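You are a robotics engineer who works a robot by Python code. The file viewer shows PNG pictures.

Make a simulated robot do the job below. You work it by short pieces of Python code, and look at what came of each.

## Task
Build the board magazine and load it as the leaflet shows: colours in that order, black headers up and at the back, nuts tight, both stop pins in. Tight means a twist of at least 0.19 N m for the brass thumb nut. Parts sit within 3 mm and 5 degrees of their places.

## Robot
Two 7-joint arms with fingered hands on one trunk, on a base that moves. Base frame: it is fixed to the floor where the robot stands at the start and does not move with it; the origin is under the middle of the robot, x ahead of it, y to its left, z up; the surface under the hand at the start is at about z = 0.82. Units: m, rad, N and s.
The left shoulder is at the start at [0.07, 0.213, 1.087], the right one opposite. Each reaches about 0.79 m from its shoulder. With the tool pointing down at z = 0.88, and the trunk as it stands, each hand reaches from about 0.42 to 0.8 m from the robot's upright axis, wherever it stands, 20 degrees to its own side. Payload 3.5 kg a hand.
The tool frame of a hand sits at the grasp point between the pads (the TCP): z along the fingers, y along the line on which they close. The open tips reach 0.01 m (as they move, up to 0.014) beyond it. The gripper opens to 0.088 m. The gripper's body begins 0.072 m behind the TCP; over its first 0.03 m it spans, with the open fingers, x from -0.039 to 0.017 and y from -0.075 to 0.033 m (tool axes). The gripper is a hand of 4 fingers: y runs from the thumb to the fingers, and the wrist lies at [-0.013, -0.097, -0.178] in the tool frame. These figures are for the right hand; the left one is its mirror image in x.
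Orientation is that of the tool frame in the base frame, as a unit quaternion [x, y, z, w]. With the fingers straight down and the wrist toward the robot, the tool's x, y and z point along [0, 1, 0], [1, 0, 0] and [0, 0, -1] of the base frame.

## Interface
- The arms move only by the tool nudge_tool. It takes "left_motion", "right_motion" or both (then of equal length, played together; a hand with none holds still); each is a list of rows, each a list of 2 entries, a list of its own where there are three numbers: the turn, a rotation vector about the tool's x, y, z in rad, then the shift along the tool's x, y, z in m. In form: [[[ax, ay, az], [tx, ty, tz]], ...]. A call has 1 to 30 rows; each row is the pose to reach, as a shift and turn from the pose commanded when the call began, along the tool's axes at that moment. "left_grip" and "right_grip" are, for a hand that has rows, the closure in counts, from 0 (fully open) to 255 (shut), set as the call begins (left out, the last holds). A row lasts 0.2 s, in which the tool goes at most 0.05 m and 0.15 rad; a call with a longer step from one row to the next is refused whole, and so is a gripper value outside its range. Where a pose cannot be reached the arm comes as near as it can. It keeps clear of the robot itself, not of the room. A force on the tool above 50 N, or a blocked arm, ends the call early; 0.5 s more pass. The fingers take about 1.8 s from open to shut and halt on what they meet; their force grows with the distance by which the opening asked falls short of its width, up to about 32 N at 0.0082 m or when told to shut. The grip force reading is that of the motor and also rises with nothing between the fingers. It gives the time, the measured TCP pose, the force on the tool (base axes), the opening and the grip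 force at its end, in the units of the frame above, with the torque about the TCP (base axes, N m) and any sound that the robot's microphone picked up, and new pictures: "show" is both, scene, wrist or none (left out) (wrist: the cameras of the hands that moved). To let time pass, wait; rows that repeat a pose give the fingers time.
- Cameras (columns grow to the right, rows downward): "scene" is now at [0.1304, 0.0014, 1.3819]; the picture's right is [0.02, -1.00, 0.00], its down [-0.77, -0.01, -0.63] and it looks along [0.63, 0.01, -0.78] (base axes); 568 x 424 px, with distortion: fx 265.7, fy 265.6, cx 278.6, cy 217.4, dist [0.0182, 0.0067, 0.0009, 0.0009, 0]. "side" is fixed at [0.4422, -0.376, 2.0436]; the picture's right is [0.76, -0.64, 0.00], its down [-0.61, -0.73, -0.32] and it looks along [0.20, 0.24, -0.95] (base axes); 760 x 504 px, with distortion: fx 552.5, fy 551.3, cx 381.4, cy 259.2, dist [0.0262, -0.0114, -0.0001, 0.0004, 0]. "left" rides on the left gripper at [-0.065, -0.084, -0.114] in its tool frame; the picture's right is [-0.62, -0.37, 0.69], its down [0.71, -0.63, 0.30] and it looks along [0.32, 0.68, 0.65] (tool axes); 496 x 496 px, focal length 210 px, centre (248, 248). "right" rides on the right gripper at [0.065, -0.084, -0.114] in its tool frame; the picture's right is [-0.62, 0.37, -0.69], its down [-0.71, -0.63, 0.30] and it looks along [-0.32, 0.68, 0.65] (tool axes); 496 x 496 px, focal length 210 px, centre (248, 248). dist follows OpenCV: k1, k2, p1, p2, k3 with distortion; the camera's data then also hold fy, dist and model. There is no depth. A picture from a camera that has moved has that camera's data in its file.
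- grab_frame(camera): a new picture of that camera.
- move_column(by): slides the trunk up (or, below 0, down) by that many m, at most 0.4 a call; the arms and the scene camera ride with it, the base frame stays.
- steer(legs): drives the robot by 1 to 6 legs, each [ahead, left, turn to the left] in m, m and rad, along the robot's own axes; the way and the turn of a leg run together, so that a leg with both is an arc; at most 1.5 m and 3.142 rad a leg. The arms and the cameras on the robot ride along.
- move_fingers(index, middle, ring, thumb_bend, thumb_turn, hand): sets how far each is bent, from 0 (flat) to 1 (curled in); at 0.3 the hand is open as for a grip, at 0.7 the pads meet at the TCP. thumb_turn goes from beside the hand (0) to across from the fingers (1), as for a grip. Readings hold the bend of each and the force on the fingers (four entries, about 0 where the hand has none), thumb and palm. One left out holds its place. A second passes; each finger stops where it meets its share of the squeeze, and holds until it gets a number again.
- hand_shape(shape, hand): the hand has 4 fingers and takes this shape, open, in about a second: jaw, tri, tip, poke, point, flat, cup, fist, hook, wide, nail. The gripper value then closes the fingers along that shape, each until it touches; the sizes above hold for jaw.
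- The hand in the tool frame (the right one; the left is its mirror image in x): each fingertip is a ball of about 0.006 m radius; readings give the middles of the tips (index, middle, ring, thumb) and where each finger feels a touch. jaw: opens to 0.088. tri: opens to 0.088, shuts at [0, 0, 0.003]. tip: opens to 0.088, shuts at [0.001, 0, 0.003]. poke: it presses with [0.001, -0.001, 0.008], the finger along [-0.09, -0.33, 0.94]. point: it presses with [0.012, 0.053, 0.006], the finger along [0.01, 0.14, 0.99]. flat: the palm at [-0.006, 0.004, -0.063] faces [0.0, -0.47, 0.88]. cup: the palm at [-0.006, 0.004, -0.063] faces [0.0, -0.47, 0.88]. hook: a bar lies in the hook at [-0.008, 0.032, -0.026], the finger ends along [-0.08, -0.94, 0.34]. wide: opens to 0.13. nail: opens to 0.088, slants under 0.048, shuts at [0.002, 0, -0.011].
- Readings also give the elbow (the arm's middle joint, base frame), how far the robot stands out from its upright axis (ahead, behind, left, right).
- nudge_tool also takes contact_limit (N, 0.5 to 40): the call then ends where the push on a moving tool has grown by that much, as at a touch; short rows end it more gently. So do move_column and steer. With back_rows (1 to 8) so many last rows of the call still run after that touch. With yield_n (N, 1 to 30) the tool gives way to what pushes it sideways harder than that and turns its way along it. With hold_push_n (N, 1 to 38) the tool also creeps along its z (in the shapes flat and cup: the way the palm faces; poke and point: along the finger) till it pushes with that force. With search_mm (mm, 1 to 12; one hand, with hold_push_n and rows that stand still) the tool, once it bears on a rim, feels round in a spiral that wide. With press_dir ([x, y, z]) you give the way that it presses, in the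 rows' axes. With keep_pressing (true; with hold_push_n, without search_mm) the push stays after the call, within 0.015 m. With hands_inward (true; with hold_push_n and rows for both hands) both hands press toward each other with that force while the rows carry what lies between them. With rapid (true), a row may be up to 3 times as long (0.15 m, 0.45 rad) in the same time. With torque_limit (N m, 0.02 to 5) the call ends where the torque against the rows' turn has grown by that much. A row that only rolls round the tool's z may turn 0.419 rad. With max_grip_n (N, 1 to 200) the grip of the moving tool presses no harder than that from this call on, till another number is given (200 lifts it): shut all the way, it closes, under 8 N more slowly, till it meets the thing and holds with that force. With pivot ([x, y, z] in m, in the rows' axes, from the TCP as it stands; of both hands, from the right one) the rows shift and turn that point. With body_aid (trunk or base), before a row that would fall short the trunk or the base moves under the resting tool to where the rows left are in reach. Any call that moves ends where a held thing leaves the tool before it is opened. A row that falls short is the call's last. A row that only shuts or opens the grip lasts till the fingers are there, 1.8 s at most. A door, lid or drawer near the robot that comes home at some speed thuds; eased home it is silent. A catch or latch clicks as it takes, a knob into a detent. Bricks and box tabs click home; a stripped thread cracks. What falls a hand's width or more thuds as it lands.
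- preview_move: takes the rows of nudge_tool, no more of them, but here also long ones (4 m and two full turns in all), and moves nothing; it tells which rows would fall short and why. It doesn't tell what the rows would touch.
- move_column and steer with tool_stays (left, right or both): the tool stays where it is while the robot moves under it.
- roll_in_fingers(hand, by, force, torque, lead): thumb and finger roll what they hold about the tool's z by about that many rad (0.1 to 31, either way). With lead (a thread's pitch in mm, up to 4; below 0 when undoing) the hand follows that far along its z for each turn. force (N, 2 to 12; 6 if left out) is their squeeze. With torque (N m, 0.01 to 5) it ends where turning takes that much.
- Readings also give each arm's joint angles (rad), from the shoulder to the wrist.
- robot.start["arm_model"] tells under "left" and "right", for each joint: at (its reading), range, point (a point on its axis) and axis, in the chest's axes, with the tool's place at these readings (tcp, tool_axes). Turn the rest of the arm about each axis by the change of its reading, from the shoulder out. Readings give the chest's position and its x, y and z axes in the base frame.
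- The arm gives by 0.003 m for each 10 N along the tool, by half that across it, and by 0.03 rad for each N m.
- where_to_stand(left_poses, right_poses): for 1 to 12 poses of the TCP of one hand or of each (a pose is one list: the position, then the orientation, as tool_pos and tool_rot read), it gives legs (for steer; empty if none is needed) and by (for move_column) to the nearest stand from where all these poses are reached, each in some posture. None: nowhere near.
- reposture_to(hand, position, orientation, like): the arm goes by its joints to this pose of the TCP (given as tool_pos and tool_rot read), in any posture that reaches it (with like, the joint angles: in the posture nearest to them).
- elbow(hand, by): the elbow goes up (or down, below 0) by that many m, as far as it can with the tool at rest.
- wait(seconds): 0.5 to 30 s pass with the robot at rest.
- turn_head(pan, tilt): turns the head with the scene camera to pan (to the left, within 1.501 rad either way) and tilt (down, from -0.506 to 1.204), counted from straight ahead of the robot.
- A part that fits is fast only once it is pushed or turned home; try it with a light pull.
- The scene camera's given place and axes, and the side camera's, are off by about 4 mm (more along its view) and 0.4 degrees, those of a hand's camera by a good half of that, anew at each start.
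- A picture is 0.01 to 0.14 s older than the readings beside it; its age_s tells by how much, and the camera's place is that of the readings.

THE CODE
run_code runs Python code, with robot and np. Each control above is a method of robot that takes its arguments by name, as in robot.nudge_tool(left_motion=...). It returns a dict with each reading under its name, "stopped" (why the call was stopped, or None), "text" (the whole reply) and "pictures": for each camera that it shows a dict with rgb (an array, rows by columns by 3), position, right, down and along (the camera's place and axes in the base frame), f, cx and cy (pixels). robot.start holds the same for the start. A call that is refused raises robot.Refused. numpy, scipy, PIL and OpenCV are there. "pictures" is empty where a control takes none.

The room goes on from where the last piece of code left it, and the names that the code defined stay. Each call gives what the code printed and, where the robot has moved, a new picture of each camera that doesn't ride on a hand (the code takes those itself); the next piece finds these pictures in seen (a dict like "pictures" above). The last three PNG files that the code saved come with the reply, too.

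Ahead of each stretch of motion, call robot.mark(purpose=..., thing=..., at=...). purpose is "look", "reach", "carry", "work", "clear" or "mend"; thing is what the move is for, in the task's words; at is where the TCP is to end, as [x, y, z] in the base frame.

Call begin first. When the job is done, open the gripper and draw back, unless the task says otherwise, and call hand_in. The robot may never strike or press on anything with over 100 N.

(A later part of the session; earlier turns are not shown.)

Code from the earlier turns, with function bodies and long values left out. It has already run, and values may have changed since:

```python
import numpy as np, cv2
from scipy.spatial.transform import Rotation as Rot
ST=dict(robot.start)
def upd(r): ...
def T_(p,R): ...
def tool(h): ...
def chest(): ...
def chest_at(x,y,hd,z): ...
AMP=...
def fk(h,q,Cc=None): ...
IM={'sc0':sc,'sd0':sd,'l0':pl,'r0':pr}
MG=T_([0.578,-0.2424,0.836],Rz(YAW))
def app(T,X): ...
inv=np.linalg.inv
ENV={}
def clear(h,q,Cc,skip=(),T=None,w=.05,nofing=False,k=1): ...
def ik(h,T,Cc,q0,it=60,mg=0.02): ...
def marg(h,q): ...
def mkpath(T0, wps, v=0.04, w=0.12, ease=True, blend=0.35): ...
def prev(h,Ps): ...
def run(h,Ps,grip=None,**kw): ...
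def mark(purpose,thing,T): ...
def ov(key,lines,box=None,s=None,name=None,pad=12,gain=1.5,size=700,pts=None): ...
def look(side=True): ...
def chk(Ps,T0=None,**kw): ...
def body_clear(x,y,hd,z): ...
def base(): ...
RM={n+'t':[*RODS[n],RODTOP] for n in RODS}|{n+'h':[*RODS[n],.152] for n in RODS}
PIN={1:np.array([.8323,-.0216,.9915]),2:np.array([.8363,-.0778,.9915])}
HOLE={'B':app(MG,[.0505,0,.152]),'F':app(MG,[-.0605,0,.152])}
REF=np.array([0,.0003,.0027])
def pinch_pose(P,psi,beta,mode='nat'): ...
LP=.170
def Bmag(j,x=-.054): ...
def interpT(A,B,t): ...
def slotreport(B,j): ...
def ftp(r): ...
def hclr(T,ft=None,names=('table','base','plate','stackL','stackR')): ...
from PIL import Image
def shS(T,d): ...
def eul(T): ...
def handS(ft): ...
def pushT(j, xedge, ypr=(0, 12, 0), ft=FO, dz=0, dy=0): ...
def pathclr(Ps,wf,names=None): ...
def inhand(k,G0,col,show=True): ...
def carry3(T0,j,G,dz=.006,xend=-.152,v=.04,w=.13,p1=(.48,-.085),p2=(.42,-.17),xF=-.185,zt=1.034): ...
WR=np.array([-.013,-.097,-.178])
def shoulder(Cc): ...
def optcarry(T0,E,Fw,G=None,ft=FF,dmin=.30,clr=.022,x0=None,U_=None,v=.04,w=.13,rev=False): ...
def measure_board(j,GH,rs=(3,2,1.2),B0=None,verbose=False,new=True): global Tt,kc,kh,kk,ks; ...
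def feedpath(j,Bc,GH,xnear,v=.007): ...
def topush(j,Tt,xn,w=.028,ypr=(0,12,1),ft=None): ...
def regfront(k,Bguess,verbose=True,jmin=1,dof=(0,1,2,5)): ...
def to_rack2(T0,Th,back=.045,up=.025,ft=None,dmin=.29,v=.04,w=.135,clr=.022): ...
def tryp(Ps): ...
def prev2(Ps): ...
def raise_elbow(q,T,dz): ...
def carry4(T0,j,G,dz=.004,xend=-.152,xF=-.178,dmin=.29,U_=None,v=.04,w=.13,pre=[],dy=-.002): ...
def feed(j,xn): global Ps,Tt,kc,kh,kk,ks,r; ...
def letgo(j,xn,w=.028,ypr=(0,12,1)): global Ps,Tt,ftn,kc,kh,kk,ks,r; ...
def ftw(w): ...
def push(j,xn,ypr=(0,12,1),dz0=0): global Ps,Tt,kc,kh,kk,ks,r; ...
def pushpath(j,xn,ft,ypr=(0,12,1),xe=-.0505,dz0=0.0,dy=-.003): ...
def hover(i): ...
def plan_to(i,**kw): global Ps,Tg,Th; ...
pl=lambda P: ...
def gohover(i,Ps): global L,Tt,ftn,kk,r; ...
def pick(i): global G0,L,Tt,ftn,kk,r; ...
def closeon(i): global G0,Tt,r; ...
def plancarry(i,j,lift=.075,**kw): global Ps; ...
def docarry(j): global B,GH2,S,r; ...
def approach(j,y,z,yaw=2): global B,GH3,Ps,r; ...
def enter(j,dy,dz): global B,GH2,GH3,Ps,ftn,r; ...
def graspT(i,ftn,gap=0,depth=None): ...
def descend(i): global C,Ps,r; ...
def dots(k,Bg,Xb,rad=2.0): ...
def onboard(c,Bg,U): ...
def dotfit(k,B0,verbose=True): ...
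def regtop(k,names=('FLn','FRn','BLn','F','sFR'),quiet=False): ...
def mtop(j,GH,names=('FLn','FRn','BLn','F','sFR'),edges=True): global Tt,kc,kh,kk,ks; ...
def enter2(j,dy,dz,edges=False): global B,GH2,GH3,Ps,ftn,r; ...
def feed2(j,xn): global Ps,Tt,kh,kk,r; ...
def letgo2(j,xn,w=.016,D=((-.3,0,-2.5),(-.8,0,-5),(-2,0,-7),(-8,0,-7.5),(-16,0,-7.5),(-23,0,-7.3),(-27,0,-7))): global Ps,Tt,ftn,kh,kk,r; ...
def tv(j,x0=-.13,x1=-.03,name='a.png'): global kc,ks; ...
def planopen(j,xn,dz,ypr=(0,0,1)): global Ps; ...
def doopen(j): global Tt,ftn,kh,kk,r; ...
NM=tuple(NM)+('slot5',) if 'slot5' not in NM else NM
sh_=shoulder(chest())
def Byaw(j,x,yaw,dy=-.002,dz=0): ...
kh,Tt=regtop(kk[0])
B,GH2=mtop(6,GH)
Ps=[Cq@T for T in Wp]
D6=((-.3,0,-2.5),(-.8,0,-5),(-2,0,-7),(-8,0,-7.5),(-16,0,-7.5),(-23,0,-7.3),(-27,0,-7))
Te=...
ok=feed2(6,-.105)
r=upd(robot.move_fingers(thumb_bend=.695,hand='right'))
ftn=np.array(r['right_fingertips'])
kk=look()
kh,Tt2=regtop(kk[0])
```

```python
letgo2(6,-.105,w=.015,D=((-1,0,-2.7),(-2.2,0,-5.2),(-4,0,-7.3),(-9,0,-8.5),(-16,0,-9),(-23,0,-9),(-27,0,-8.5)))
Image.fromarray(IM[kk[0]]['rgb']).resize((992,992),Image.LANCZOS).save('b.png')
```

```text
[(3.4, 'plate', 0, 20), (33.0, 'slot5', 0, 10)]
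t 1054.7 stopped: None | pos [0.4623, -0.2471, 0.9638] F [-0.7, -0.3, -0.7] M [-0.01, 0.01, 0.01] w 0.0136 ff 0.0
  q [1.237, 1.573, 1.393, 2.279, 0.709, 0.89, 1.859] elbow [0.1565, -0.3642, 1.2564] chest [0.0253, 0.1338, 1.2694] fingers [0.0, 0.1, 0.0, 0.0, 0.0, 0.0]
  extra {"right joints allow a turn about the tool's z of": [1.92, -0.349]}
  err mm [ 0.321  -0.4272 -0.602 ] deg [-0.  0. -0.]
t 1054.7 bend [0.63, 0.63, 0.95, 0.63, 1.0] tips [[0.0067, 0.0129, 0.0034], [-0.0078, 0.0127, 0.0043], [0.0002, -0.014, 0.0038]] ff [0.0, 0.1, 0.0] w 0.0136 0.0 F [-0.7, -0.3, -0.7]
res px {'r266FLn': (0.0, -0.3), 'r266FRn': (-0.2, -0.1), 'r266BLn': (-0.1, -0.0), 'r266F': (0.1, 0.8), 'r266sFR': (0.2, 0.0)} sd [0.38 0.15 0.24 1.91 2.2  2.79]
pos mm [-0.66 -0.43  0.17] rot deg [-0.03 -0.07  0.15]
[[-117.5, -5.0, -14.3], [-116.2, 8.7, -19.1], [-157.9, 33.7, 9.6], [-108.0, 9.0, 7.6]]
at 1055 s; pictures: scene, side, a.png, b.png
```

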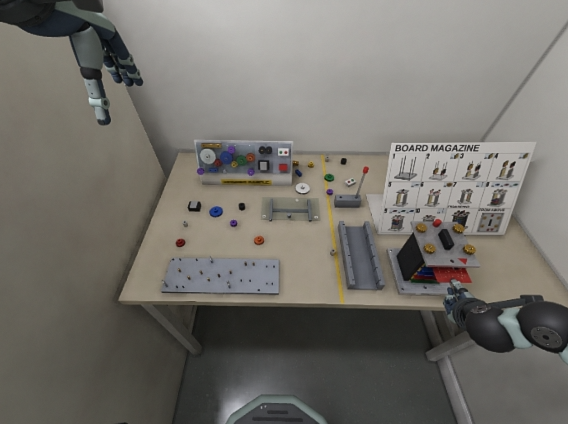

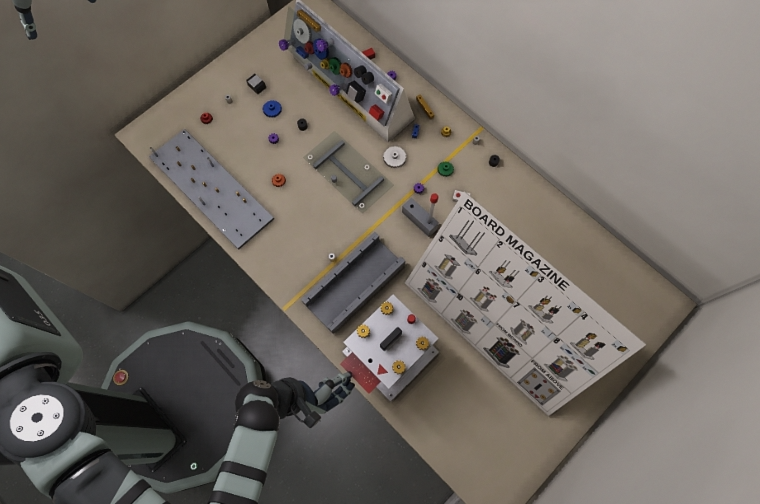

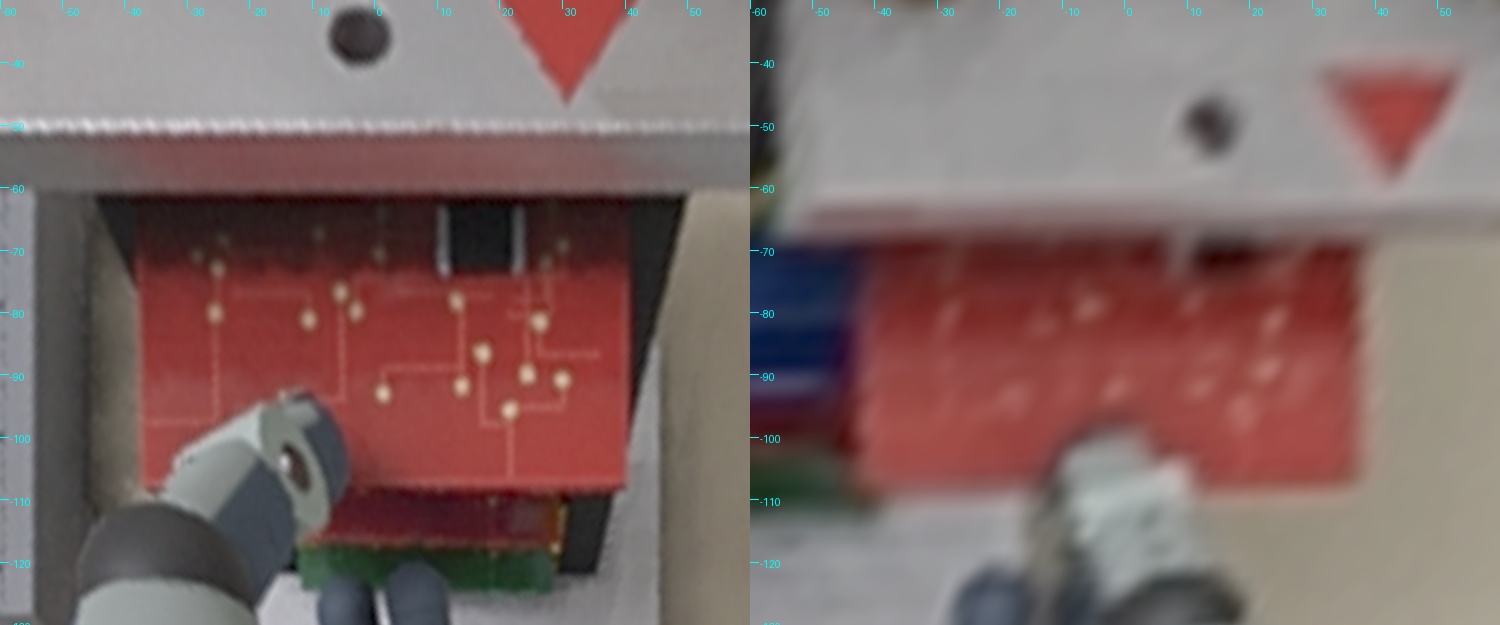

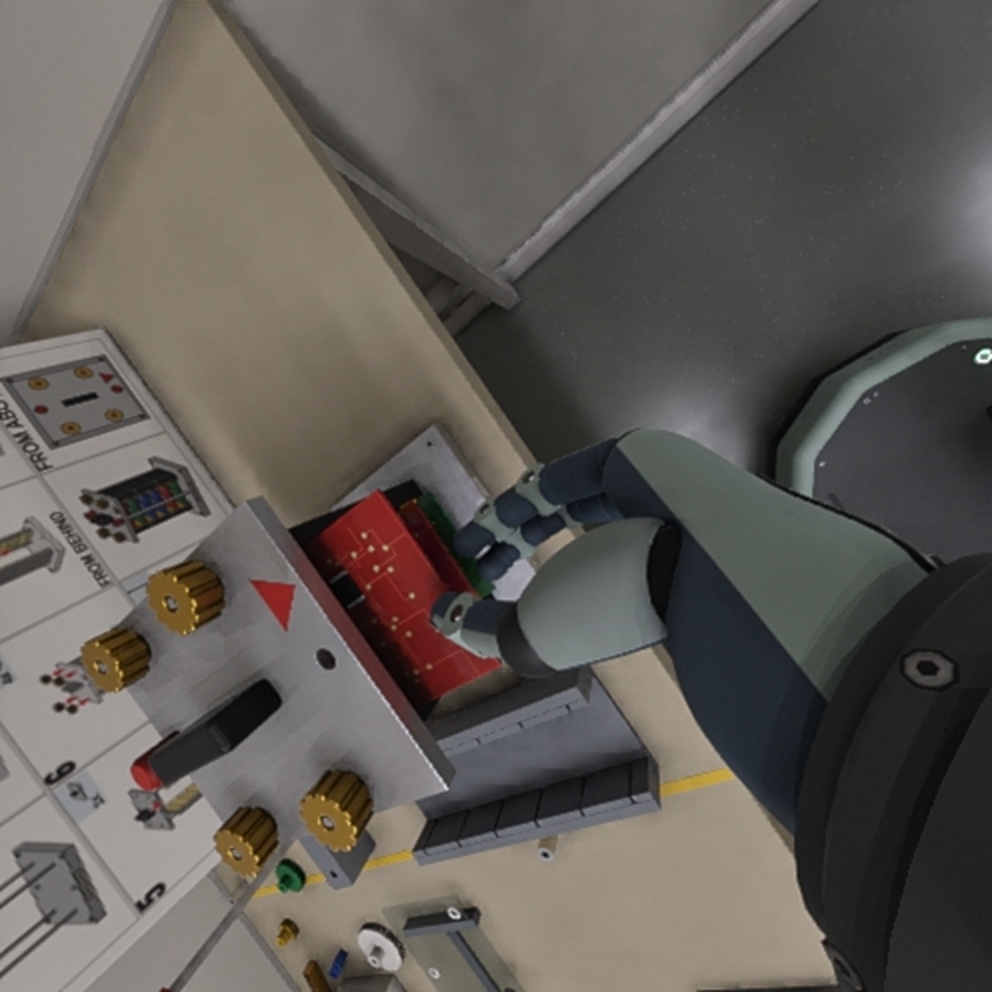

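```python
Bd=dotfit(kh,Bmag(6,-.1045)@T_([0,0,-.0045],Rot.from_euler('Y',-3.5,degrees=True).as_matrix())); slotreport(Bd,6)
for ypr in((0,0,1),(0,-4,1),(0,-8,1)):
    W=pushpath(6,-.1045,ftw(.088),ypr,dz0=-.0045); print(ypr,end=' '); pathclr(W,lambda i:ftw(.088),NM)
    Tb=pushT(6,-.1105,ypr,ft=ftw(.088),dz=-.0045,dy=-.002); print(round(np.linalg.norm(app(Tb,WR)-sh_),3),round(np.linalg.norm(app(W[-1],WR)-sh_),3))
print((app(inv(Bmag(6,0))@W[-1],handS(ftw(.088))[:,:3])*1000).round(0).tolist())
```

```text
dots 10 median res px 0.05845585613867854
far L [-3.9 39.   0. ] far R [ -4.1 -41.    1.5] near L [-103.8   39.2   -5.7] near R [-104.   -40.8   -4.1] roll,pitch,yaw deg [-1.09 -3.25 -0.12]
(0, 0, 1) [(5.3, 'plate', 9, 0), (17.2, 'slot5', 12, 10)]
0.298 0.332
(0, -4, 1) [(5.3, 'plate', 9, 0), (17.1, 'slot5', 12, 11)]
0.3 0.332
(0, -8, 1) [(5.3, 'plate', 9, 0), (16.6, 'slot5', 12, 11)]
0.304 0.333
[[-57.0, -10.0, 1.0], [-63.0, -11.0, -1.0], [-70.0, -11.0, -4.0], [-77.0, -11.0, -6.0], [-86.0, -11.0, -7.0], [-95.0, -11.0, -8.0], [-104.0, -11.0, -9.0], [-113.0, -11.0, -1.0], [-123.0, -11.0, 6.0], [-132.0, -12.0, 13.0], [-57.0, 4.0, -0.0], [-63.0, 5.0, -2.0], [-70.0, 5.0, -4.0], [-77.0, 5.0, -6.0], [-86.0, 5.0, -7.0], [-95.0, 5.0, -8.0], [-104.0, 5.0, -9.0], [-113.0, 5.0, -1.0], [-123.0, 5.0, 6.0], [-132.0, 5.0, 13.0], [-71.0, -5.0, 98.0], [-83.0, -5.0, 101.0], [-92.0, -5.0, 93.0], [-100.0, -5.0, 85.0], [-111.0, -4.0, 77.0], [-122.0, -3.0, 69.0], [-146.0, -1.0, 78.0], [-173.0, 3.0, 85.0], [-115.0, 17.0, 47.0], [-99.0, 19.0, 45.0], [-99.0, 21.0, 28.0], [-105.0, 23.0, 18.0], [-118.0, 24.0, 20.0], [-142.0, 22.0, 27.0], [-159.0, 17.0, 56.0]]
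at 1055 s; pictures: none, as the robot has not moved
```

```python
planopen(6,-.105,-.005,ypr=(0,-2,1))
```

```text
[(29.7, 'plate', 1, 20), (58.1, 'slot5', 0, 10)]
[(26.1, 'plate', 0, 20), (58.8, 'nutFL', 0, 20), (60.3, 'slot5', 8, 10)]
[[-118.6, -6.9, -16.0], [-118.2, 7.2, -20.6], [-108.5, 9.6, 13.6]]
[[-119.7, -8.5, -16.2], [-119.2, 5.7, -20.4], [-108.2, 9.5, 23.2]]
[[-120.4, -9.8, -15.7], [-120.0, 4.5, -19.4], [-108.5, 8.8, 34.0]]
[[-120.8, -10.7, -15.2], [-120.4, 3.7, -18.5], [-109.4, 7.8, 44.8]]
[[-120.9, -11.3, -14.8], [-120.6, 3.2, -17.6], [-110.8, 6.4, 55.7]]
[[-120.7, -11.5, -14.4], [-120.4, 3.2, -16.8], [-112.8, 4.6, 66.7]]
[[-120.2, -11.3, -14.0], [-119.9, 3.4, -15.9], [-115.2, 2.4, 77.5]]
[[-119.2, -10.6, -11.8], [-119.0, 4.2, -13.2], [-118.1, -0.3, 86.6]]
[[-117.9, -9.8, -7.2], [-117.8, 5.0, -8.1], [-120.4, -2.8, 91.5]]
[[-117.2, -9.4, -4.7], [-117.2, 5.4, -5.3], [-121.7, -4.1, 94.0]]
every row is in reach
at 1055 s; pictures: scene, side
```

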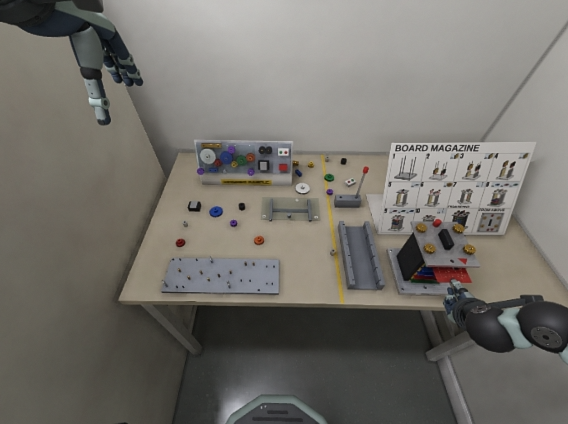

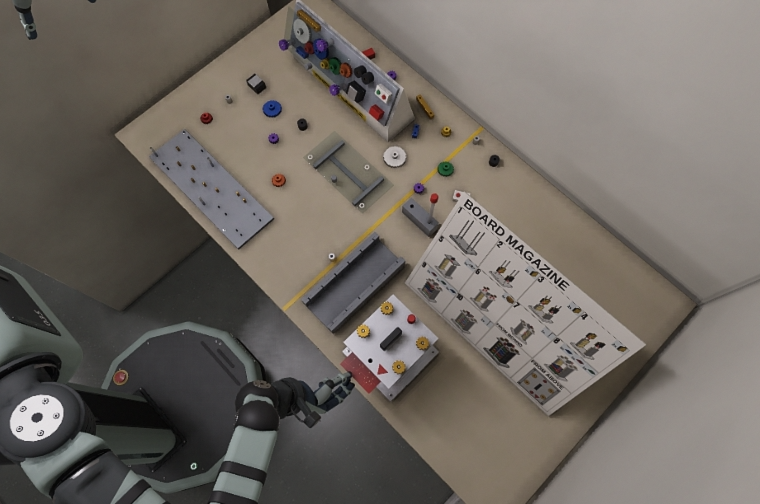

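```python
mark('reach','red board',Ps[-1]); r=run('right',Ps,grip=0); ftp(r); ftn=(np.array(r['right_fingertips'])+ftw(.088))/2
kk=look(); kh,Tt=regtop(kk[0],names=('FRn','F','sFR','sBR','bF'))
print((app(inv(Bmag(6,0))@Tt,ftn)*1000).round(1).tolist(),eul(Tt)); print((app(inv(Bmag(6,0))@tool('right'),ftn)*1000).round(1).tolist()); tv(6)
ov(kh,[],pts=np.array([app(MG,RM[n]) for n in ('FRn','F','sFR','sBR','bF')]).reshape(-1,3),name='b.png',size=800)
```

```text
t 1057.0 stopped: None | pos [0.4567, -0.2579, 1.011] F [-0.6, -0.5, -0.1] M [0.02, 0.0, -0.01] w 0.0805 ff 0.0
  q [1.155, 1.873, 1.169, 2.271, -0.206, 0.377, 1.381] elbow [0.0686, -0.3647, 1.2876] chest [0.0261, 0.1347, 1.2705] fingers [0.0, 0.0, 0.0, 0.1, 0.0, 0.1]
  extra {"right joints allow a turn about the tool's z of": [1.396, -0.524]}
  err mm [-0.6254 -1.588  -1.0652] deg [-0.0757 -0.0557  0.1729]
t 1057.0 bend [0.32, 0.3, 0.95, 0.35, 0.98] tips [[0.0068, 0.0467, 0.0024], [-0.0058, 0.05, 0.0027], [0.0006, -0.0494, 0.0005]] ff [0.0, 0.0, 0.0] w 0.0805 0.0 F [-0.6, -0.5, -0.1]
res px {'r267FRn': (0.0, -0.3), 'r267F': (0.0, 0.3), 'r267sFR': (0.1, -0.2), 'r267sBR': (0.0, 0.0), 'r267bF': (-0.2, 0.2)} sd [0.75 0.29 0.54 2.06 2.33 2.65]
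pos mm [ 1.   -1.58 -0.94] rot deg [-0.08 -0.01  0.06]
[[-118.7, -9.5, -3.5], [-118.5, 4.2, -5.4], [-175.1, 17.5, 47.7], [-123.7, -4.5, 93.9]] [ 0.2 -2.1  0.9]
[[-117.5, -10.7, -5.1], [-117.3, 3.0, -7.0], [-173.9, 16.2, 46.2], [-122.4, -5.7, 92.3]]
Traceback (most recent call last):
  File "code387", line 4, in <module>
    ov(kh,[],pts=np.array([app(MG,RM[n]) for n in ('FRn','F','sFR','sBR','bF')]).reshape(-1,3),name='b.png',size=800)
    ~~^^^^^^^^^^^^^^^^^^^^^^^^^^^^^^^^^^^^^^^^^^^^^^^^^^^^^^^^^^^^^^^^^^^^^^^^^^^^^^^^^^^^^^^^^^^^^^^^^^^^^^^^^^^^^^^
  File "code18", line 17, in ov
    p=IM[key]; c=cal(p); L=[proj(c,l) for l in lines]; A_=np.vstack(L)
                                                          ~~~~~~~~~^^^
ValueError: need at least one array to concatenate
at 1057 s; pictures: scene, side, a.png
```

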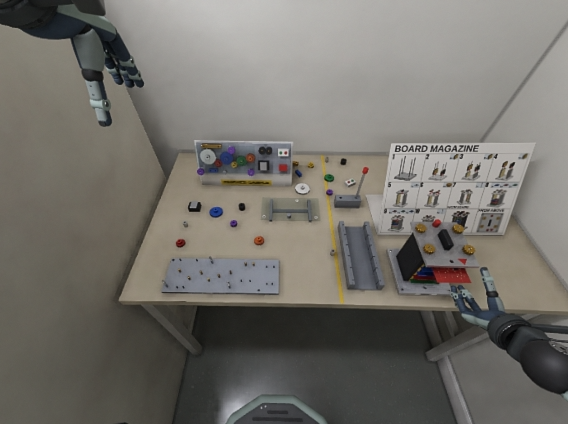

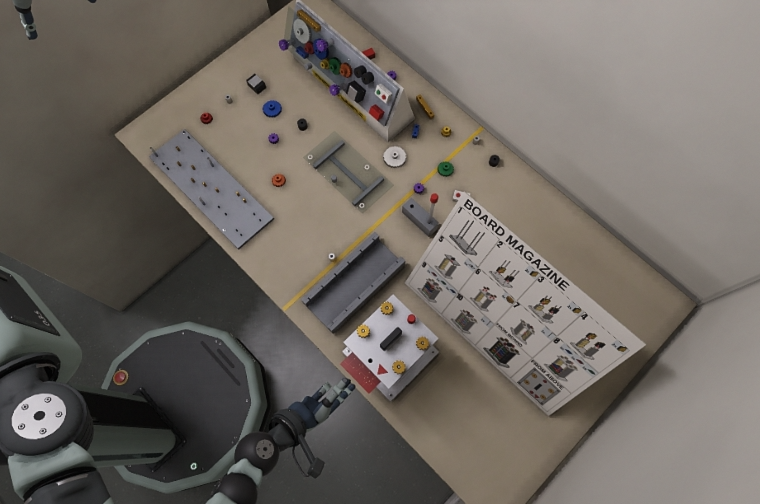

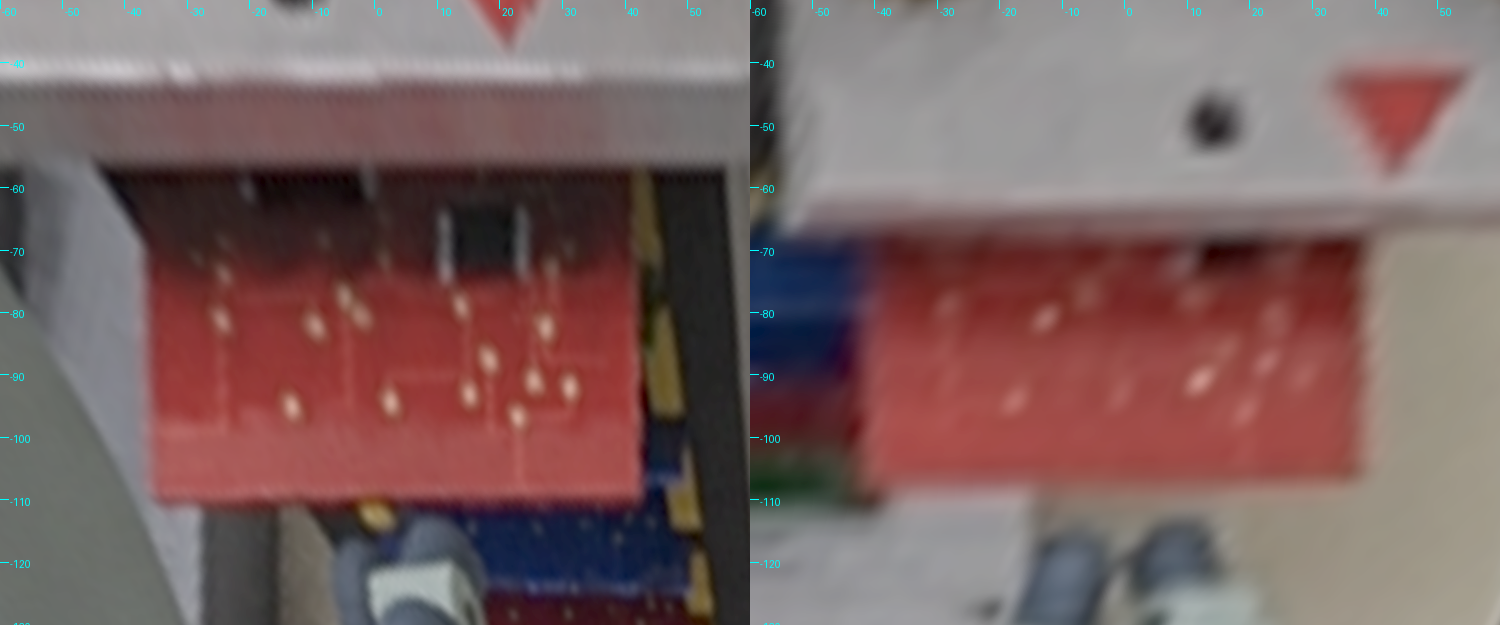

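```python
push(6,-.1045,ypr=(0,-2,2),dz0=-.0047)
kh,Tt=regtop(kk[0],names=('FRn','F','sFR','sBR','bF'))
print((app(inv(Bmag(6,0))@Tt,np.array(r['right_fingertips']))*1000).round(1).tolist(),eul(Tt)); tv(6)
Image.fromarray(IM[kk[0]]['rgb']).resize((992,992),Image.LANCZOS).save('b.png')
```

```text
[(4.8, 'plate', 9, 0), (16.7, 'slot5', 12, 10)]
every row is in reach
t 1062.8 stopped: None | pos [0.517, -0.2545, 1.0166] F [-4.5, -1.0, 0.5] M [-0.05, 0.17, 0.03] w 0.0812 ff 0.1
  q [1.243, 1.719, 1.276, 2.136, -0.005, 0.4, 1.548] elbow [0.1118, -0.3692, 1.2686] chest [0.0256, 0.1345, 1.2705] fingers [0.1, 0.0, 0.0, 0.0, 0.1, 0.0]
  extra {"right joints allow a turn about the tool's z of": [1.396, -0.698]}
  err mm [-1.6127 -0.1418  1.0522] deg [-0.0195  0.1895 -0.0355]
t 1062.8 bend [0.3, 0.3, 0.95, 0.35, 0.97] tips [[0.0073, 0.049, 0.0027], [-0.0075, 0.0509, 0.0028], [0.0006, -0.0494, 0.0005]] ff [0.1, 0.0, 0.1] w 0.0812 0.1 F [-4.5, -1.0, 0.5]
None
[[-53.5, -9.7, -3.0], [-53.4, 5.2, -4.3], [-105.1, 16.8, 52.0], [-58.8, -6.3, 95.5]] [ 0.2 -1.8  1.9]
res px {'r268FRn': (0.1, -0.2), 'r268F': (-0.1, 0.5), 'r268sFR': (0.1, -0.2), 'r268sBR': (0.2, 0.1), 'r268bF': (-0.3, 0.1)} sd [0.56 0.28 0.56 1.88 2.21 2.45]
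pos mm [ 0.31 -0.62 -0.96] rot deg [-0.06 -0.06  0.04]
[[-57.7, -10.1, 0.1], [-57.6, 4.8, -1.2], [-109.2, 16.4, 55.2], [-62.9, -6.8, 98.6]] [ 0.1 -1.7  2. ]
at 1063 s; pictures: scene, side, a.png, b.png
```

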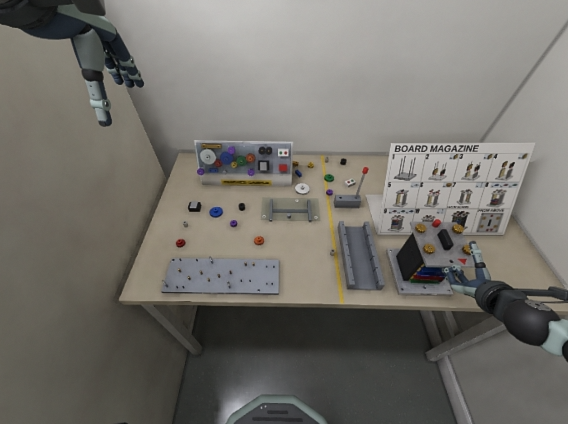

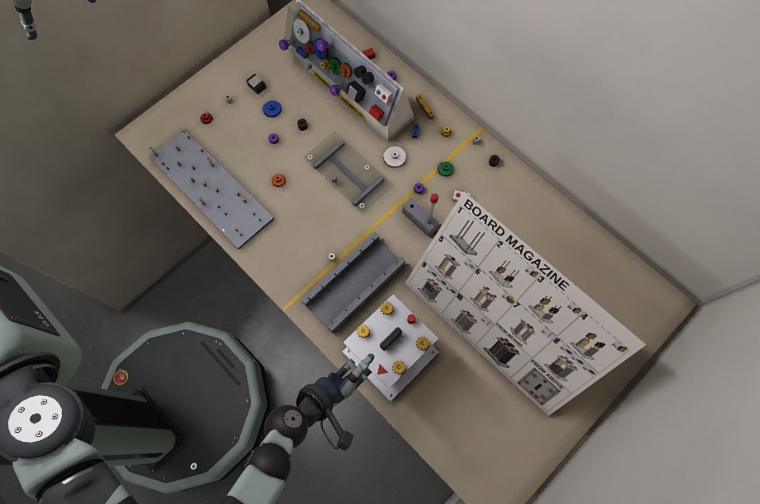

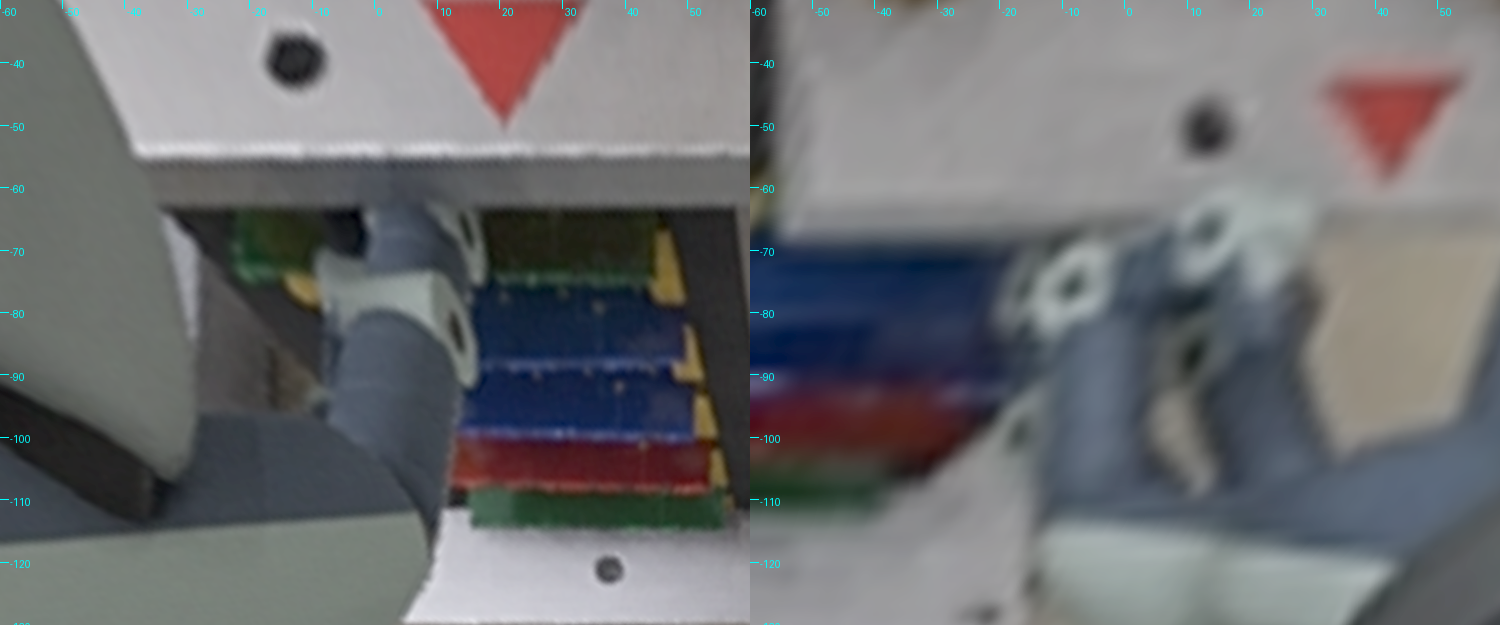

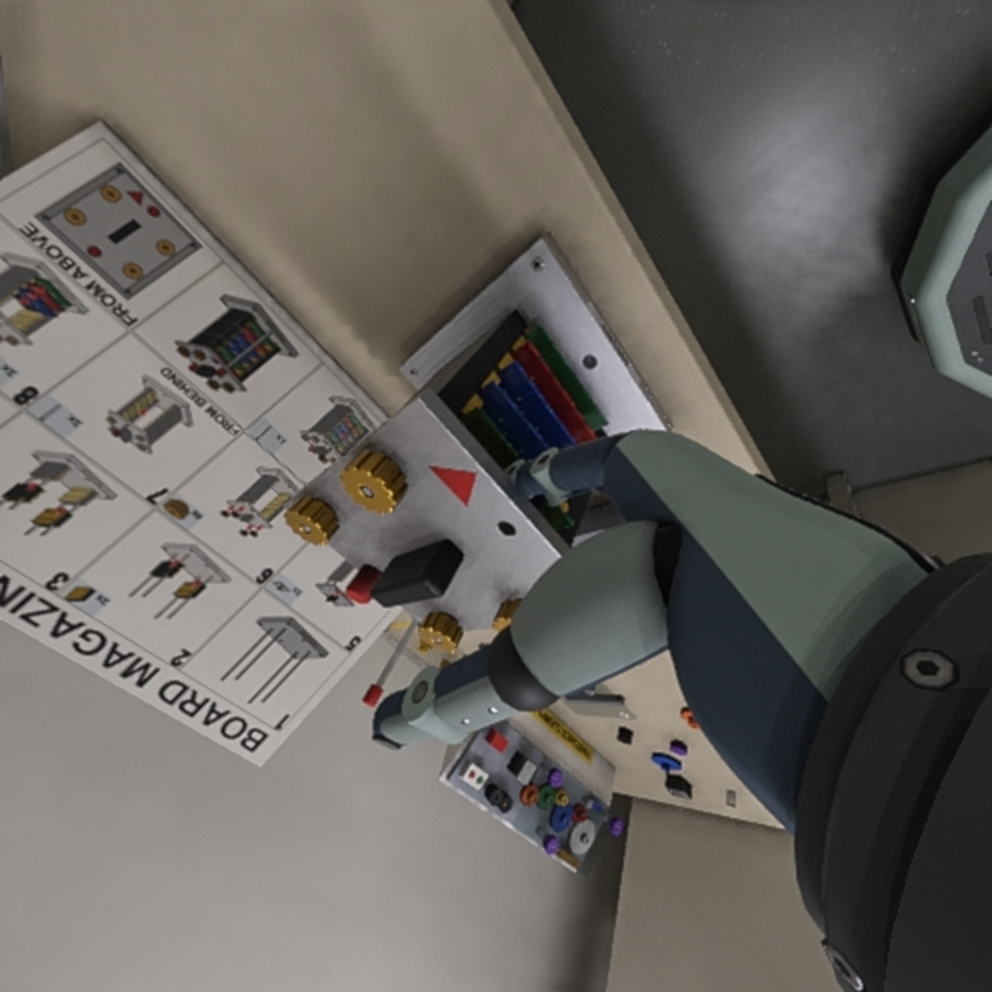

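```python
print(PIN,HOLE,LP); print(list(ENV.keys())); print(base(),chest()); print(list(RM.keys()))
```

```text
{1: array([ 0.8315, -0.0223,  0.9915]), 2: array([ 0.8356, -0.0779,  0.9914])} {'B': array([ 0.6283, -0.2405,  0.9882]), 'F': array([ 0.5176, -0.2488,  0.9882])} 0.17
['table', 'wallB', 'wallR', 'wallL', 'rack', 'pinblk', 'pin2', 'leaflet', 'leafstand', 'sample', 'gearplate', 'base', 'rodFL', 'rodBL', 'rodFR', 'rodBR', 'stackR', 'stackL', 'plate', 'handle', 'nutBL', 'nutFL', 'nutBR', 'nutFR', 'pinB', 'pinBs', 'slot1', 'slot2', 'slot3', 'slot4', 'slot5']
[0.0234 0.1371 0.074 ] [[ 0.9974 -0.0722  0.0011  0.0256]
 [ 0.0722  0.9974 -0.001   0.1345]
 [-0.001   0.001   1.      1.2705]
 [ 0.      0.      0.      1.    ]]
['FLt', 'BLt', 'FRt', 'BRt', 'FLh', 'BLh', 'FRh', 'BRh', 'F', 'B', 'FLn', 'BLn', 'FRn', 'BRn', 'T0', 'T1', 'T2', 'bF', 'sFL', 'sFR', 'sBR', 'sBL']
at 1063 s; pictures: none, as the robot has not moved
```

```python
print(REF,WR,AMP['right'][3]); 
for n in('pinblk','pin2','leaflet','leafstand','handle','nutFR','pinB','wallL','wallR'):
    Ti,h=ENV[n]; print(n,inv(Ti)[:3,3].round(3),h.round(3))
T=pinch_pose(PIN[2],-24,30,'rev'); print(T.round(3),app(T,WR))
```

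```text
[0.     0.0003 0.0027] [-0.013 -0.097 -0.178] [[-1.1519  2.9671]
 [-0.4014  2.5656]
 [-2.5656  2.5656]
 [ 0.0349  2.5133]
 [-1.4661  1.4661]
 [-2.0071  2.0071]
 [-3.002   3.002 ]]
pinblk [ 0.835 -0.048  0.843] [0.015 0.04  0.018]
pin2 [ 0.836 -0.076  0.914] [0.007 0.007 0.088]
leaflet [ 0.801 -0.347  0.955] [0.004 0.212 0.151]
leafstand [ 0.818 -0.344  0.829] [0.095 0.21  0.003]
handle [ 0.574 -0.245  0.999] [0.023 0.006 0.011]
nutFR [ 0.55  -0.295  0.996] [0.012 0.012 0.008]
pinB [ 0.628 -0.241  0.997] [0.008 0.008 0.009]
wallL [0.593 0.776 0.825] [0.7   0.128 1.   ]
wallR [ 0.209 -0.807  1.325] [1.2   0.122 1.5  ]
[[-0.791  0.407  0.457  0.834]
 [ 0.352  0.914 -0.203 -0.078]
 [-0.5   -0.    -0.866  0.994]
 [ 0.     0.     0.     1.   ]] [ 0.7238 -0.1346  1.1544]
at 1063 s; pictures: none, as the robot has not moved
```

```python
ENV['slot6']=(inv(Bmag(6,-.053)@T_([.05,0,0],np.eye(3))),np.array([.05,.04,.0008])); NM=tuple(NM)+('slot6',)
rng=np.random.default_rng(0); rg=AMP['right'][3]
SEEDS=[np.array(s) for s in([1.5,.8,1.,1.3,0,.3,-1.3],[1.5,.8,1.,1.3,0,.3,1.3],[1.5,1.2,1.,1.8,0,.3,2.4],[1.5,1.2,1.,1.8,0,.3,-2.4],[1.2,1.6,1.4,2,.3,.5,0],[2,1.2,.4,1.8,0,.3,0])]
def bq(T,Cc,seeds=SEEDS):
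    best=(-1,None)
    for s in seeds:
        q,e=ik('right',T,Cc,s,50,.12)
        if e>1e-3: q,e=ik('right',T,Cc,q,30,.02)
        if e<1e-3 and marg('right',q)>best[0]: best=(marg('right',q),q)
    return best
Cc=chest(); 
import itertools,time
t0=time.time()
HF=HOLE['F']; Ptop=HF+[0,0,LP+.014]; Pseat=HF+[0,0,.009]
for mode in('rev','nat'):
  for beta in(20,35,50,65,80):
    o=[]
    for psi in(-60,-40,-20,0,20,40,60):
        T=pinch_pose(PIN[2],psi,beta,mode); o.append(round(np.linalg.norm(app(T,WR)-shoulder(Cc)),3))
    o2=[]
    for psi in(-60,-40,-20,0,20,40,60):
        T=pinch_pose(Ptop,psi,beta,mode); o2.append(round(np.linalg.norm(app(T,WR)-shoulder(Cc)),3))
    print(mode,beta,o,o2)
q=np.array(ST['right_joint angles']); 
for j4 in(.05,.3,.5,.8,2.3,2.5):
    q[3]=j4; Tq,PP,AA=fk('right',q,Cc); print(j4,round(np.linalg.norm(app(Tq,WR)-shoulder(Cc)),3),end='; ')
```

```text
rev 20 [np.float64(0.627), np.float64(0.637), np.float64(0.661), np.float64(0.693), np.float64(0.73), np.float64(0.767), np.float64(0.8)] [np.float64(0.359), np.float64(0.386), np.float64(0.421), np.float64(0.458), np.float64(0.493), np.float64(0.523), np.float64(0.545)]
rev 35 [np.float64(0.61), np.float64(0.607), np.float64(0.622), np.float64(0.654), np.float64(0.696), np.float64(0.742), np.float64(0.786)] [np.float64(0.319), np.float64(0.34), np.float64(0.377), np.float64(0.422), np.float64(0.468), np.float64(0.51), np.float64(0.544)]
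rev 50 [np.float64(0.601), np.float64(0.585), np.float64(0.594), np.float64(0.625), np.float64(0.671), np.float64(0.725), np.float64(0.78)] [np.float64(0.284), np.float64(0.299), np.float64(0.339), np.float64(0.392), np.float64(0.448), np.float64(0.501), np.float64(0.546)]
rev 65 [np.float64(0.601), np.float64(0.576), np.float64(0.579), np.float64(0.609), np.float64(0.658), np.float64(0.718), np.float64(0.78)] [np.float64(0.261), np.float64(0.27), np.float64(0.312), np.float64(0.371), np.float64(0.435), np.float64(0.497), np.float64(0.55)]
rev 80 [np.float64(0.611), np.float64(0.581), np.float64(0.58), np.float64(0.608), np.float64(0.659), np.float64(0.722), np.float64(0.788)] [np.float64(0.254), np.float64(0.258), np.float64(0.3), np.float64(0.363), np.float64(0.432), np.float64(0.499), np.float64(0.556)]
nat 20 [np.float64(0.79), np.float64(0.751), np.float64(0.709), np.float64(0.67), np.float64(0.638), np.float64(0.619), np.float64(0.617)] [np.float64(0.466), np.float64(0.424), np.float64(0.384), np.float64(0.351), np.float64(0.332), np.float64(0.333), np.float64(0.352)]
nat 35 [np.float64(0.78), np.float64(0.73), np.float64(0.679), np.float64(0.635), np.float64(0.605), np.float64(0.594), np.float64(0.605)] [np.float64(0.439), np.float64(0.388), np.float64(0.341), np.float64(0.308), np.float64(0.299), np.float64(0.315), np.float64(0.353)]
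nat 50 [np.float64(0.777), np.float64(0.718), np.float64(0.661), np.float64(0.613), np.float64(0.583), np.float64(0.579), np.float64(0.601)] [np.float64(0.42), np.float64(0.36), np.float64(0.307), np.float64(0.274), np.float64(0.274), np.float64(0.305), np.float64(0.358)]
nat 65 [np.float64(0.781), np.float64(0.717), np.float64(0.655), np.float64(0.605), np.float64(0.577), np.float64(0.578), np.float64(0.607)] [np.float64(0.411), np.float64(0.344), np.float64(0.287), np.float64(0.255), np.float64(0.262), np.float64(0.304), np.float64(0.366)]
nat 80 [np.float64(0.793), np.float64(0.726), np.float64(0.663), np.float64(0.613), np.float64(0.586), np.float64(0.589), np.float64(0.621)] [np.float64(0.412), np.float64(0.343), np.float64(0.285), np.float64(0.255), np.float64(0.265), np.float64(0.311), np.float64(0.376)]
0.05 0.59; 0.3 0.591; 0.5 0.585; 0.8 0.565; 2.3 0.293; 2.5 0.24;
at 1063 s; pictures: none, as the robot has not moved
```

```python
zc=chest()[2,3]; b0=base()
def evalstand(x,y,hd,psi1,psi2,beta,verbose=False):
    Cc=chest_at(x,y,np.radians(hd),zc)
    Ws=[pinch_pose(PIN[2],psi1,beta,'rev'),pinch_pose(PIN[2]+[0,0,.07],psi1,beta,'rev'),pinch_pose([.70,-.10,1.17],(psi1+psi2)/2,beta,'rev'),pinch_pose(Ptop+[0,0,.01],psi2,beta,'rev'),pinch_pose(Pseat,psi2,beta,'rev')]
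    o=[];q=None
    for T in Ws:
        m,q=bq(T,Cc,SEEDS[4:] if q is None else [q]+SEEDS[4:])
        if q is None: return None
        o.append((round(m,2),round(float(np.linalg.norm(app(T,WR)-shoulder(Cc))),3)))
        if verbose: print(q.round(2),fk('right',q,Cc)[1][3].round(3),clear('right',q,Cc,T=T,w=.015,nofing=True,k=2))
    return o
for (x,y,hd) in((.093,.142,4.3),(.11,.143,4.3),(.09,.09,4.3),(.09,.10,10),(.055,.038,13.8)):
    for beta in(30,40):
        print((x,y,hd),beta,evalstand(x,y,hd,-30,-24,beta))
    print(body_clear(x,y,np.radians(hd),zc))
```

```text
(0.093, 0.142, 4.3) 30 [(0.78, 0.557), (0.81, 0.547), (0.55, 0.423), (0.22, 0.34), (0.43, 0.35)]
(0.093, 0.142, 4.3) 40 [(0.71, 0.537), (0.75, 0.524), (0.63, 0.395), (0.31, 0.313), (0.28, 0.332)]
[(0.076, 'wallL', 'upper'), ('col', 0.39)]
(0.11, 0.143, 4.3) 30 [(0.78, 0.541), (0.81, 0.53), (0.52, 0.406), (0.23, 0.33), (0.4, 0.34)]
(0.11, 0.143, 4.3) 40 [(0.72, 0.521), (0.76, 0.508), (0.44, 0.378), (0.28, 0.303), (0.26, 0.323)]
[(0.077, 'wallL', 'upper'), ('col', 0.373)]
(0.09, 0.09, 4.3) 30 [(0.78, 0.557), (0.85, 0.547), (0.55, 0.418), (0.25, 0.308), (0.32, 0.319)]
(0.09, 0.09, 4.3) 40 [(0.78, 0.538), (0.82, 0.526), (0.62, 0.391), (0.18, 0.279), (0.24, 0.301)]
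[(0.128, 'wallL', 'upper'), ('col', 0.397)]
(0.09, 0.1, 10) 30 [(0.82, 0.538), (0.83, 0.528), (0.47, 0.4), (0.26, 0.306), (0.32, 0.317)]
(0.09, 0.1, 10) 40 [(0.74, 0.519), (0.78, 0.506), (0.39, 0.373), (0.17, 0.278), (0.24, 0.3)]
[(0.107, 'wallL', 'upper'), ('col', 0.387)]
(0.055, 0.038, 13.8) 30 [(0.74, 0.56), (0.81, 0.55), (0.48, 0.419), (0.22, 0.29), (0.25, 0.301)]
(0.055, 0.038, 13.8) 40 [(0.81, 0.542), (0.84, 0.529), (0.54, 0.393), (0.1, 0.26), (0.19, 0.283)]
[(0.16, 'wallL', 'upper'), ('col', 0.42)]
at 1063 s; pictures: none, as the robot has not moved
```

```python
BETA=32; PSI1=-28; PSI2=-20
print(evalstand(.093,.142,4.3,PSI1,PSI2,BETA,True))
T0=tool('right'); Tg=pinch_pose(PIN[2],PSI1,BETA,'rev')
print(np.degrees(Rot.from_matrix(T0[:3,:3].T@Tg[:3,:3]).as_rotvec()))
A=shS(T0,[-36,0,0]); R1=shS(T0,[-66,4,4]); R1[:3,:3]=interpT(T0,Tg,.42)[:3,:3]
Ps=mkpath(T0,[A,R1],v=.018,w=.11); print(len(Ps))
for T in Ps: print((app(inv(Bmag(6,0)),T[:3,3])*1000).round(0),eul(T),round(np.linalg.norm(app(T,WR)-sh_),3),hclr(T,ftw(.088),NM),(app(inv(Bmag(6,0))@T,[.065,-.084,-.114])*1000).round(0))
chk(Ps,nofing=True); prev('right',Ps)
def camview(T,X):
    Rm=T[:3,:3]; rt=Rm@[-.62,.37,-.69]; dn=Rm@[-.71,-.63,.30]; al=Rm@[-.32,.68,.65]; d=np.atleast_2d(X)-app(T,[.065,-.084,-.114]); return np.c_[248+210*(d@rt)/(d@al),248+210*(d@dn)/(d@al)].round(0)
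print(camview(R1,app(Bmag(6,-.053),[[0,-.04,0],[0,0,0],[0,.04,0]])), camview(R1,app(R1,ftw(.088))))
```

```text
[ 1.54  0.56  1.22  0.85  0.43 -0.2  -2.26] [ 0.449 -0.18   1.254] [(0.041, 'pin2', 'hand'), (0.043, 'leaflet', 'hand')]
[ 1.7   0.59  1.23  0.93  0.56 -0.21 -2.23] [ 0.445 -0.188  1.294] [(0.066, 'leaflet', 'hand'), (0.103, 'pin2', 'hand')]
[ 2.04  1.06  1.31  1.69  0.88 -0.08 -2.11] [ 0.348 -0.296  1.342] [(0.217, 'leaflet', 'hand'), (0.22, 'nutBL', 'hand')]
[ 1.17  1.89  2.34  2.06  0.99 -0.45 -2.4 ] [ 0.14  -0.356  1.317] [(0.223, 'handle', 'hand'), (0.226, 'nutFR', 'hand')]
[ 1.05  1.84  1.68  2.05  0.36 -0.2  -2.65] [ 0.155 -0.36   1.299] [(0.054, 'plate', 'hand'), (0.057, 'nutFL', 'hand')]
[(0.75, 0.555), (0.77, 0.544), (0.58, 0.421), (0.22, 0.343), (0.35, 0.354)]
[-21.4925  71.0996  93.002 ]
11
[-69.  -6.  48.] [ 0.1 -1.7  1.9] 0.329 [(5.8, 'slot6', 0), (6.6, 'plate', 0)] [-186.  -74.  127.]
[-85.  -6.  48.] [-0.1 -1.7  2.2] 0.319 [(8.6, 'plate', 0), (20.9, 'slot6', 10)] [-201.  -74.  126.]
[-99.  -5.  49.] [-2.7 -0.7  5.7] 0.308 [(19.3, 'plate', 10), (35.9, 'slot6', 10)] [-218.  -73.  124.]
[-104.   -5.   49.] [-6.2  0.9 10.6] 0.303 [(23.0, 'plate', 10), (40.9, 'slot6', 10)] [-225.  -72.  122.]
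[-108.   -4.   50.] [-9.5  2.9 15.3] 0.298 [(25.9, 'plate', 10), (44.6, 'slot6', 10)] [-231.  -70.  119.]
[-112.   -4.   50.] [-12.7   5.   19.8] 0.294 [(28.6, 'plate', 10), (48.1, 'slot6', 10)] [-237.  -67.  117.]
[-115.   -3.   51.] [-15.7   7.5  24.2] 0.291 [(31.3, 'plate', 10), (51.5, 'slot6', 10)] [-243.  -65.  115.]
[-119.   -3.   51.] [-18.6  10.1  28.3] 0.288 [(34.0, 'plate', 10), (54.7, 'slot6', 10)] [-249.  -62.  113.]
[-123.   -2.   52.] [-21.2  13.   32.2] 0.286 [(36.6, 'plate', 10), (57.9, 'slot6', 10)] [-255.  -58.  111.]
[-126.   -2.   52.] [-23.3  15.6  35.2] 0.285 [(38.6, 'plate', 10), (60.5, 'slot6', 10)] [-260.  -55.  110.]
[-128.   -2.   52.] [-24.4  17.   36.6] 0.284 [(39.6, 'plate', 10), (61.8, 'slot6', 10)] [-263.  -54.  110.]
33 rows; ik err 0.0001; margin 0.19; q [1.29 1.9  1.42 2.33 0.35 0.34 2.54] elbow [ 0.062 -0.366  1.285] 
   [(0.047, 'plate', 'hand', 0), (0.071, 'slot6', 'hand', 0), (0.075, 'nutFL', 'hand', 0), (0.078, 'nutFR', 'hand', 0), (0.08, 'stackL', 'hand', 0), (0.1, 'slot5', 'hand', 5)]
every row is in reach
[[173. 278.]
 [211. 273.]
 [243. 269.]] [[253. 239.]
 [263. 251.]
 [324. 296.]
 [201. 352.]]
at 1067 s; pictures: scene, side
```

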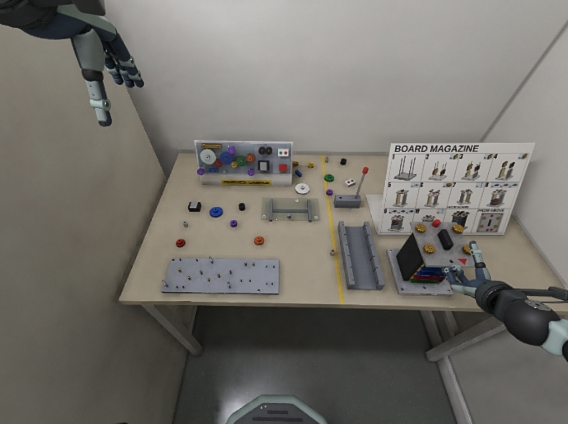

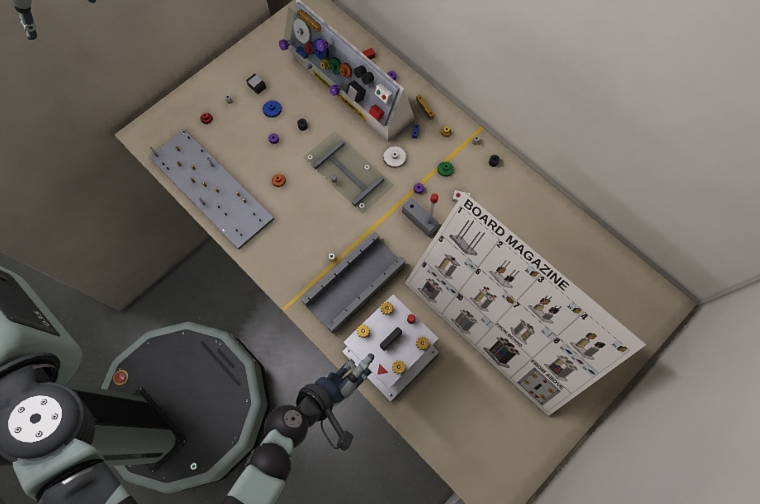

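```python
T0=tool('right'); Ps=mkpath(T0,[shS(T0,[-34,0,0]),shS(T0,[-70,0,-24])],v=.02,w=.1); print(len(Ps))
for T in Ps: print((app(inv(Bmag(6,0)),T[:3,3])*1000).round(0),round(np.linalg.norm(app(T,WR)-sh_),3),hclr(T,ftw(.088),NM),(app(inv(Bmag(6,0))@T,[.065,-.084,-.114])*1000).round(0))
prev('right',Ps)
mark('clear','red board',Ps[-1]); r=run('right',Ps); ftp(r)
kk=look(); kh,Tt=regtop(kk[0],names=('FRn','F','sFR','sBR','bF')); tv(6,x0=-.10,x1=-.03)
Image.fromarray(IM[kk[0]]['rgb'][170:370,120:320]).resize((1000,1000),Image.LANCZOS).save('b.png')
```

```text
6
[-69.  -6.  48.] 0.329 [(5.3, 'slot6', 0), (6.7, 'plate', 0)] [-185.  -74.  127.]
[-83.  -6.  48.] 0.321 [(8.5, 'plate', 0), (19.3, 'slot6', 0)] [-199.  -74.  126.]
[-99.  -6.  44.] 0.314 [(21.6, 'plate', 0), (35.5, 'slot6', 0)] [-215.  -74.  122.]
[-114.   -6.   36.] 0.31 [(37.9, 'plate', 0), (50.7, 'slot5', 10)] [-230.  -74.  114.]
[-125.   -6.   28.] 0.309 [(51.9, 'plate', 0), (61.7, 'slot5', 0)] [-242.  -74.  107.]
[-132.   -6.   24.] 0.308 [(59.4, 'plate', 0), (67.8, 'slot5', 0)] [-248.  -74.  103.]
every row is in reach
t 1072.3 stopped: None | pos [0.4491, -0.2612, 0.9928] F [-0.5, 0.4, -0.4] M [0.01, 0.0, -0.01] w 0.0811 ff 0.1
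  q [1.086, 1.841, 1.136, 2.239, -0.311, 0.347, 1.36] elbow [0.0764, -0.3652, 1.2868] chest [0.0251, 0.1337, 1.2692] fingers [0.0, 0.0, 0.0, 0.0, 0.0, 0.0]
  extra {"right joints allow a turn about the tool's z of": [1.396, -0.698]}
  err mm [ 1.9066 -1.4998  0.2   ] deg [ 0.1281 -0.3428  0.1146]
t 1072.3 bend [0.31, 0.3, 0.95, 0.35, 0.97] tips [[0.0073, 0.049, 0.0027], [-0.0074, 0.0497, 0.0027], [0.0006, -0.0494, 0.0005]] ff [0.0, 0.0, 0.0] w 0.0811 0.1 F [-0.5, 0.4, -0.4]
res px {'r269FRn': (-0.1, -0.5), 'r269F': (0.2, 0.3), 'r269sFR': (0.2, -0.1), 'r269sBR': (-0.0, 0.1), 'r269bF': (-0.3, 0.1)} sd [0.76 0.31 0.49 2.25 2.61 2.63]
pos mm [ 1.5  -0.29 -1.15] rot deg [-0.11  0.07  0.05]
at 1073 s; pictures: scene, side, a.png, b.png
```

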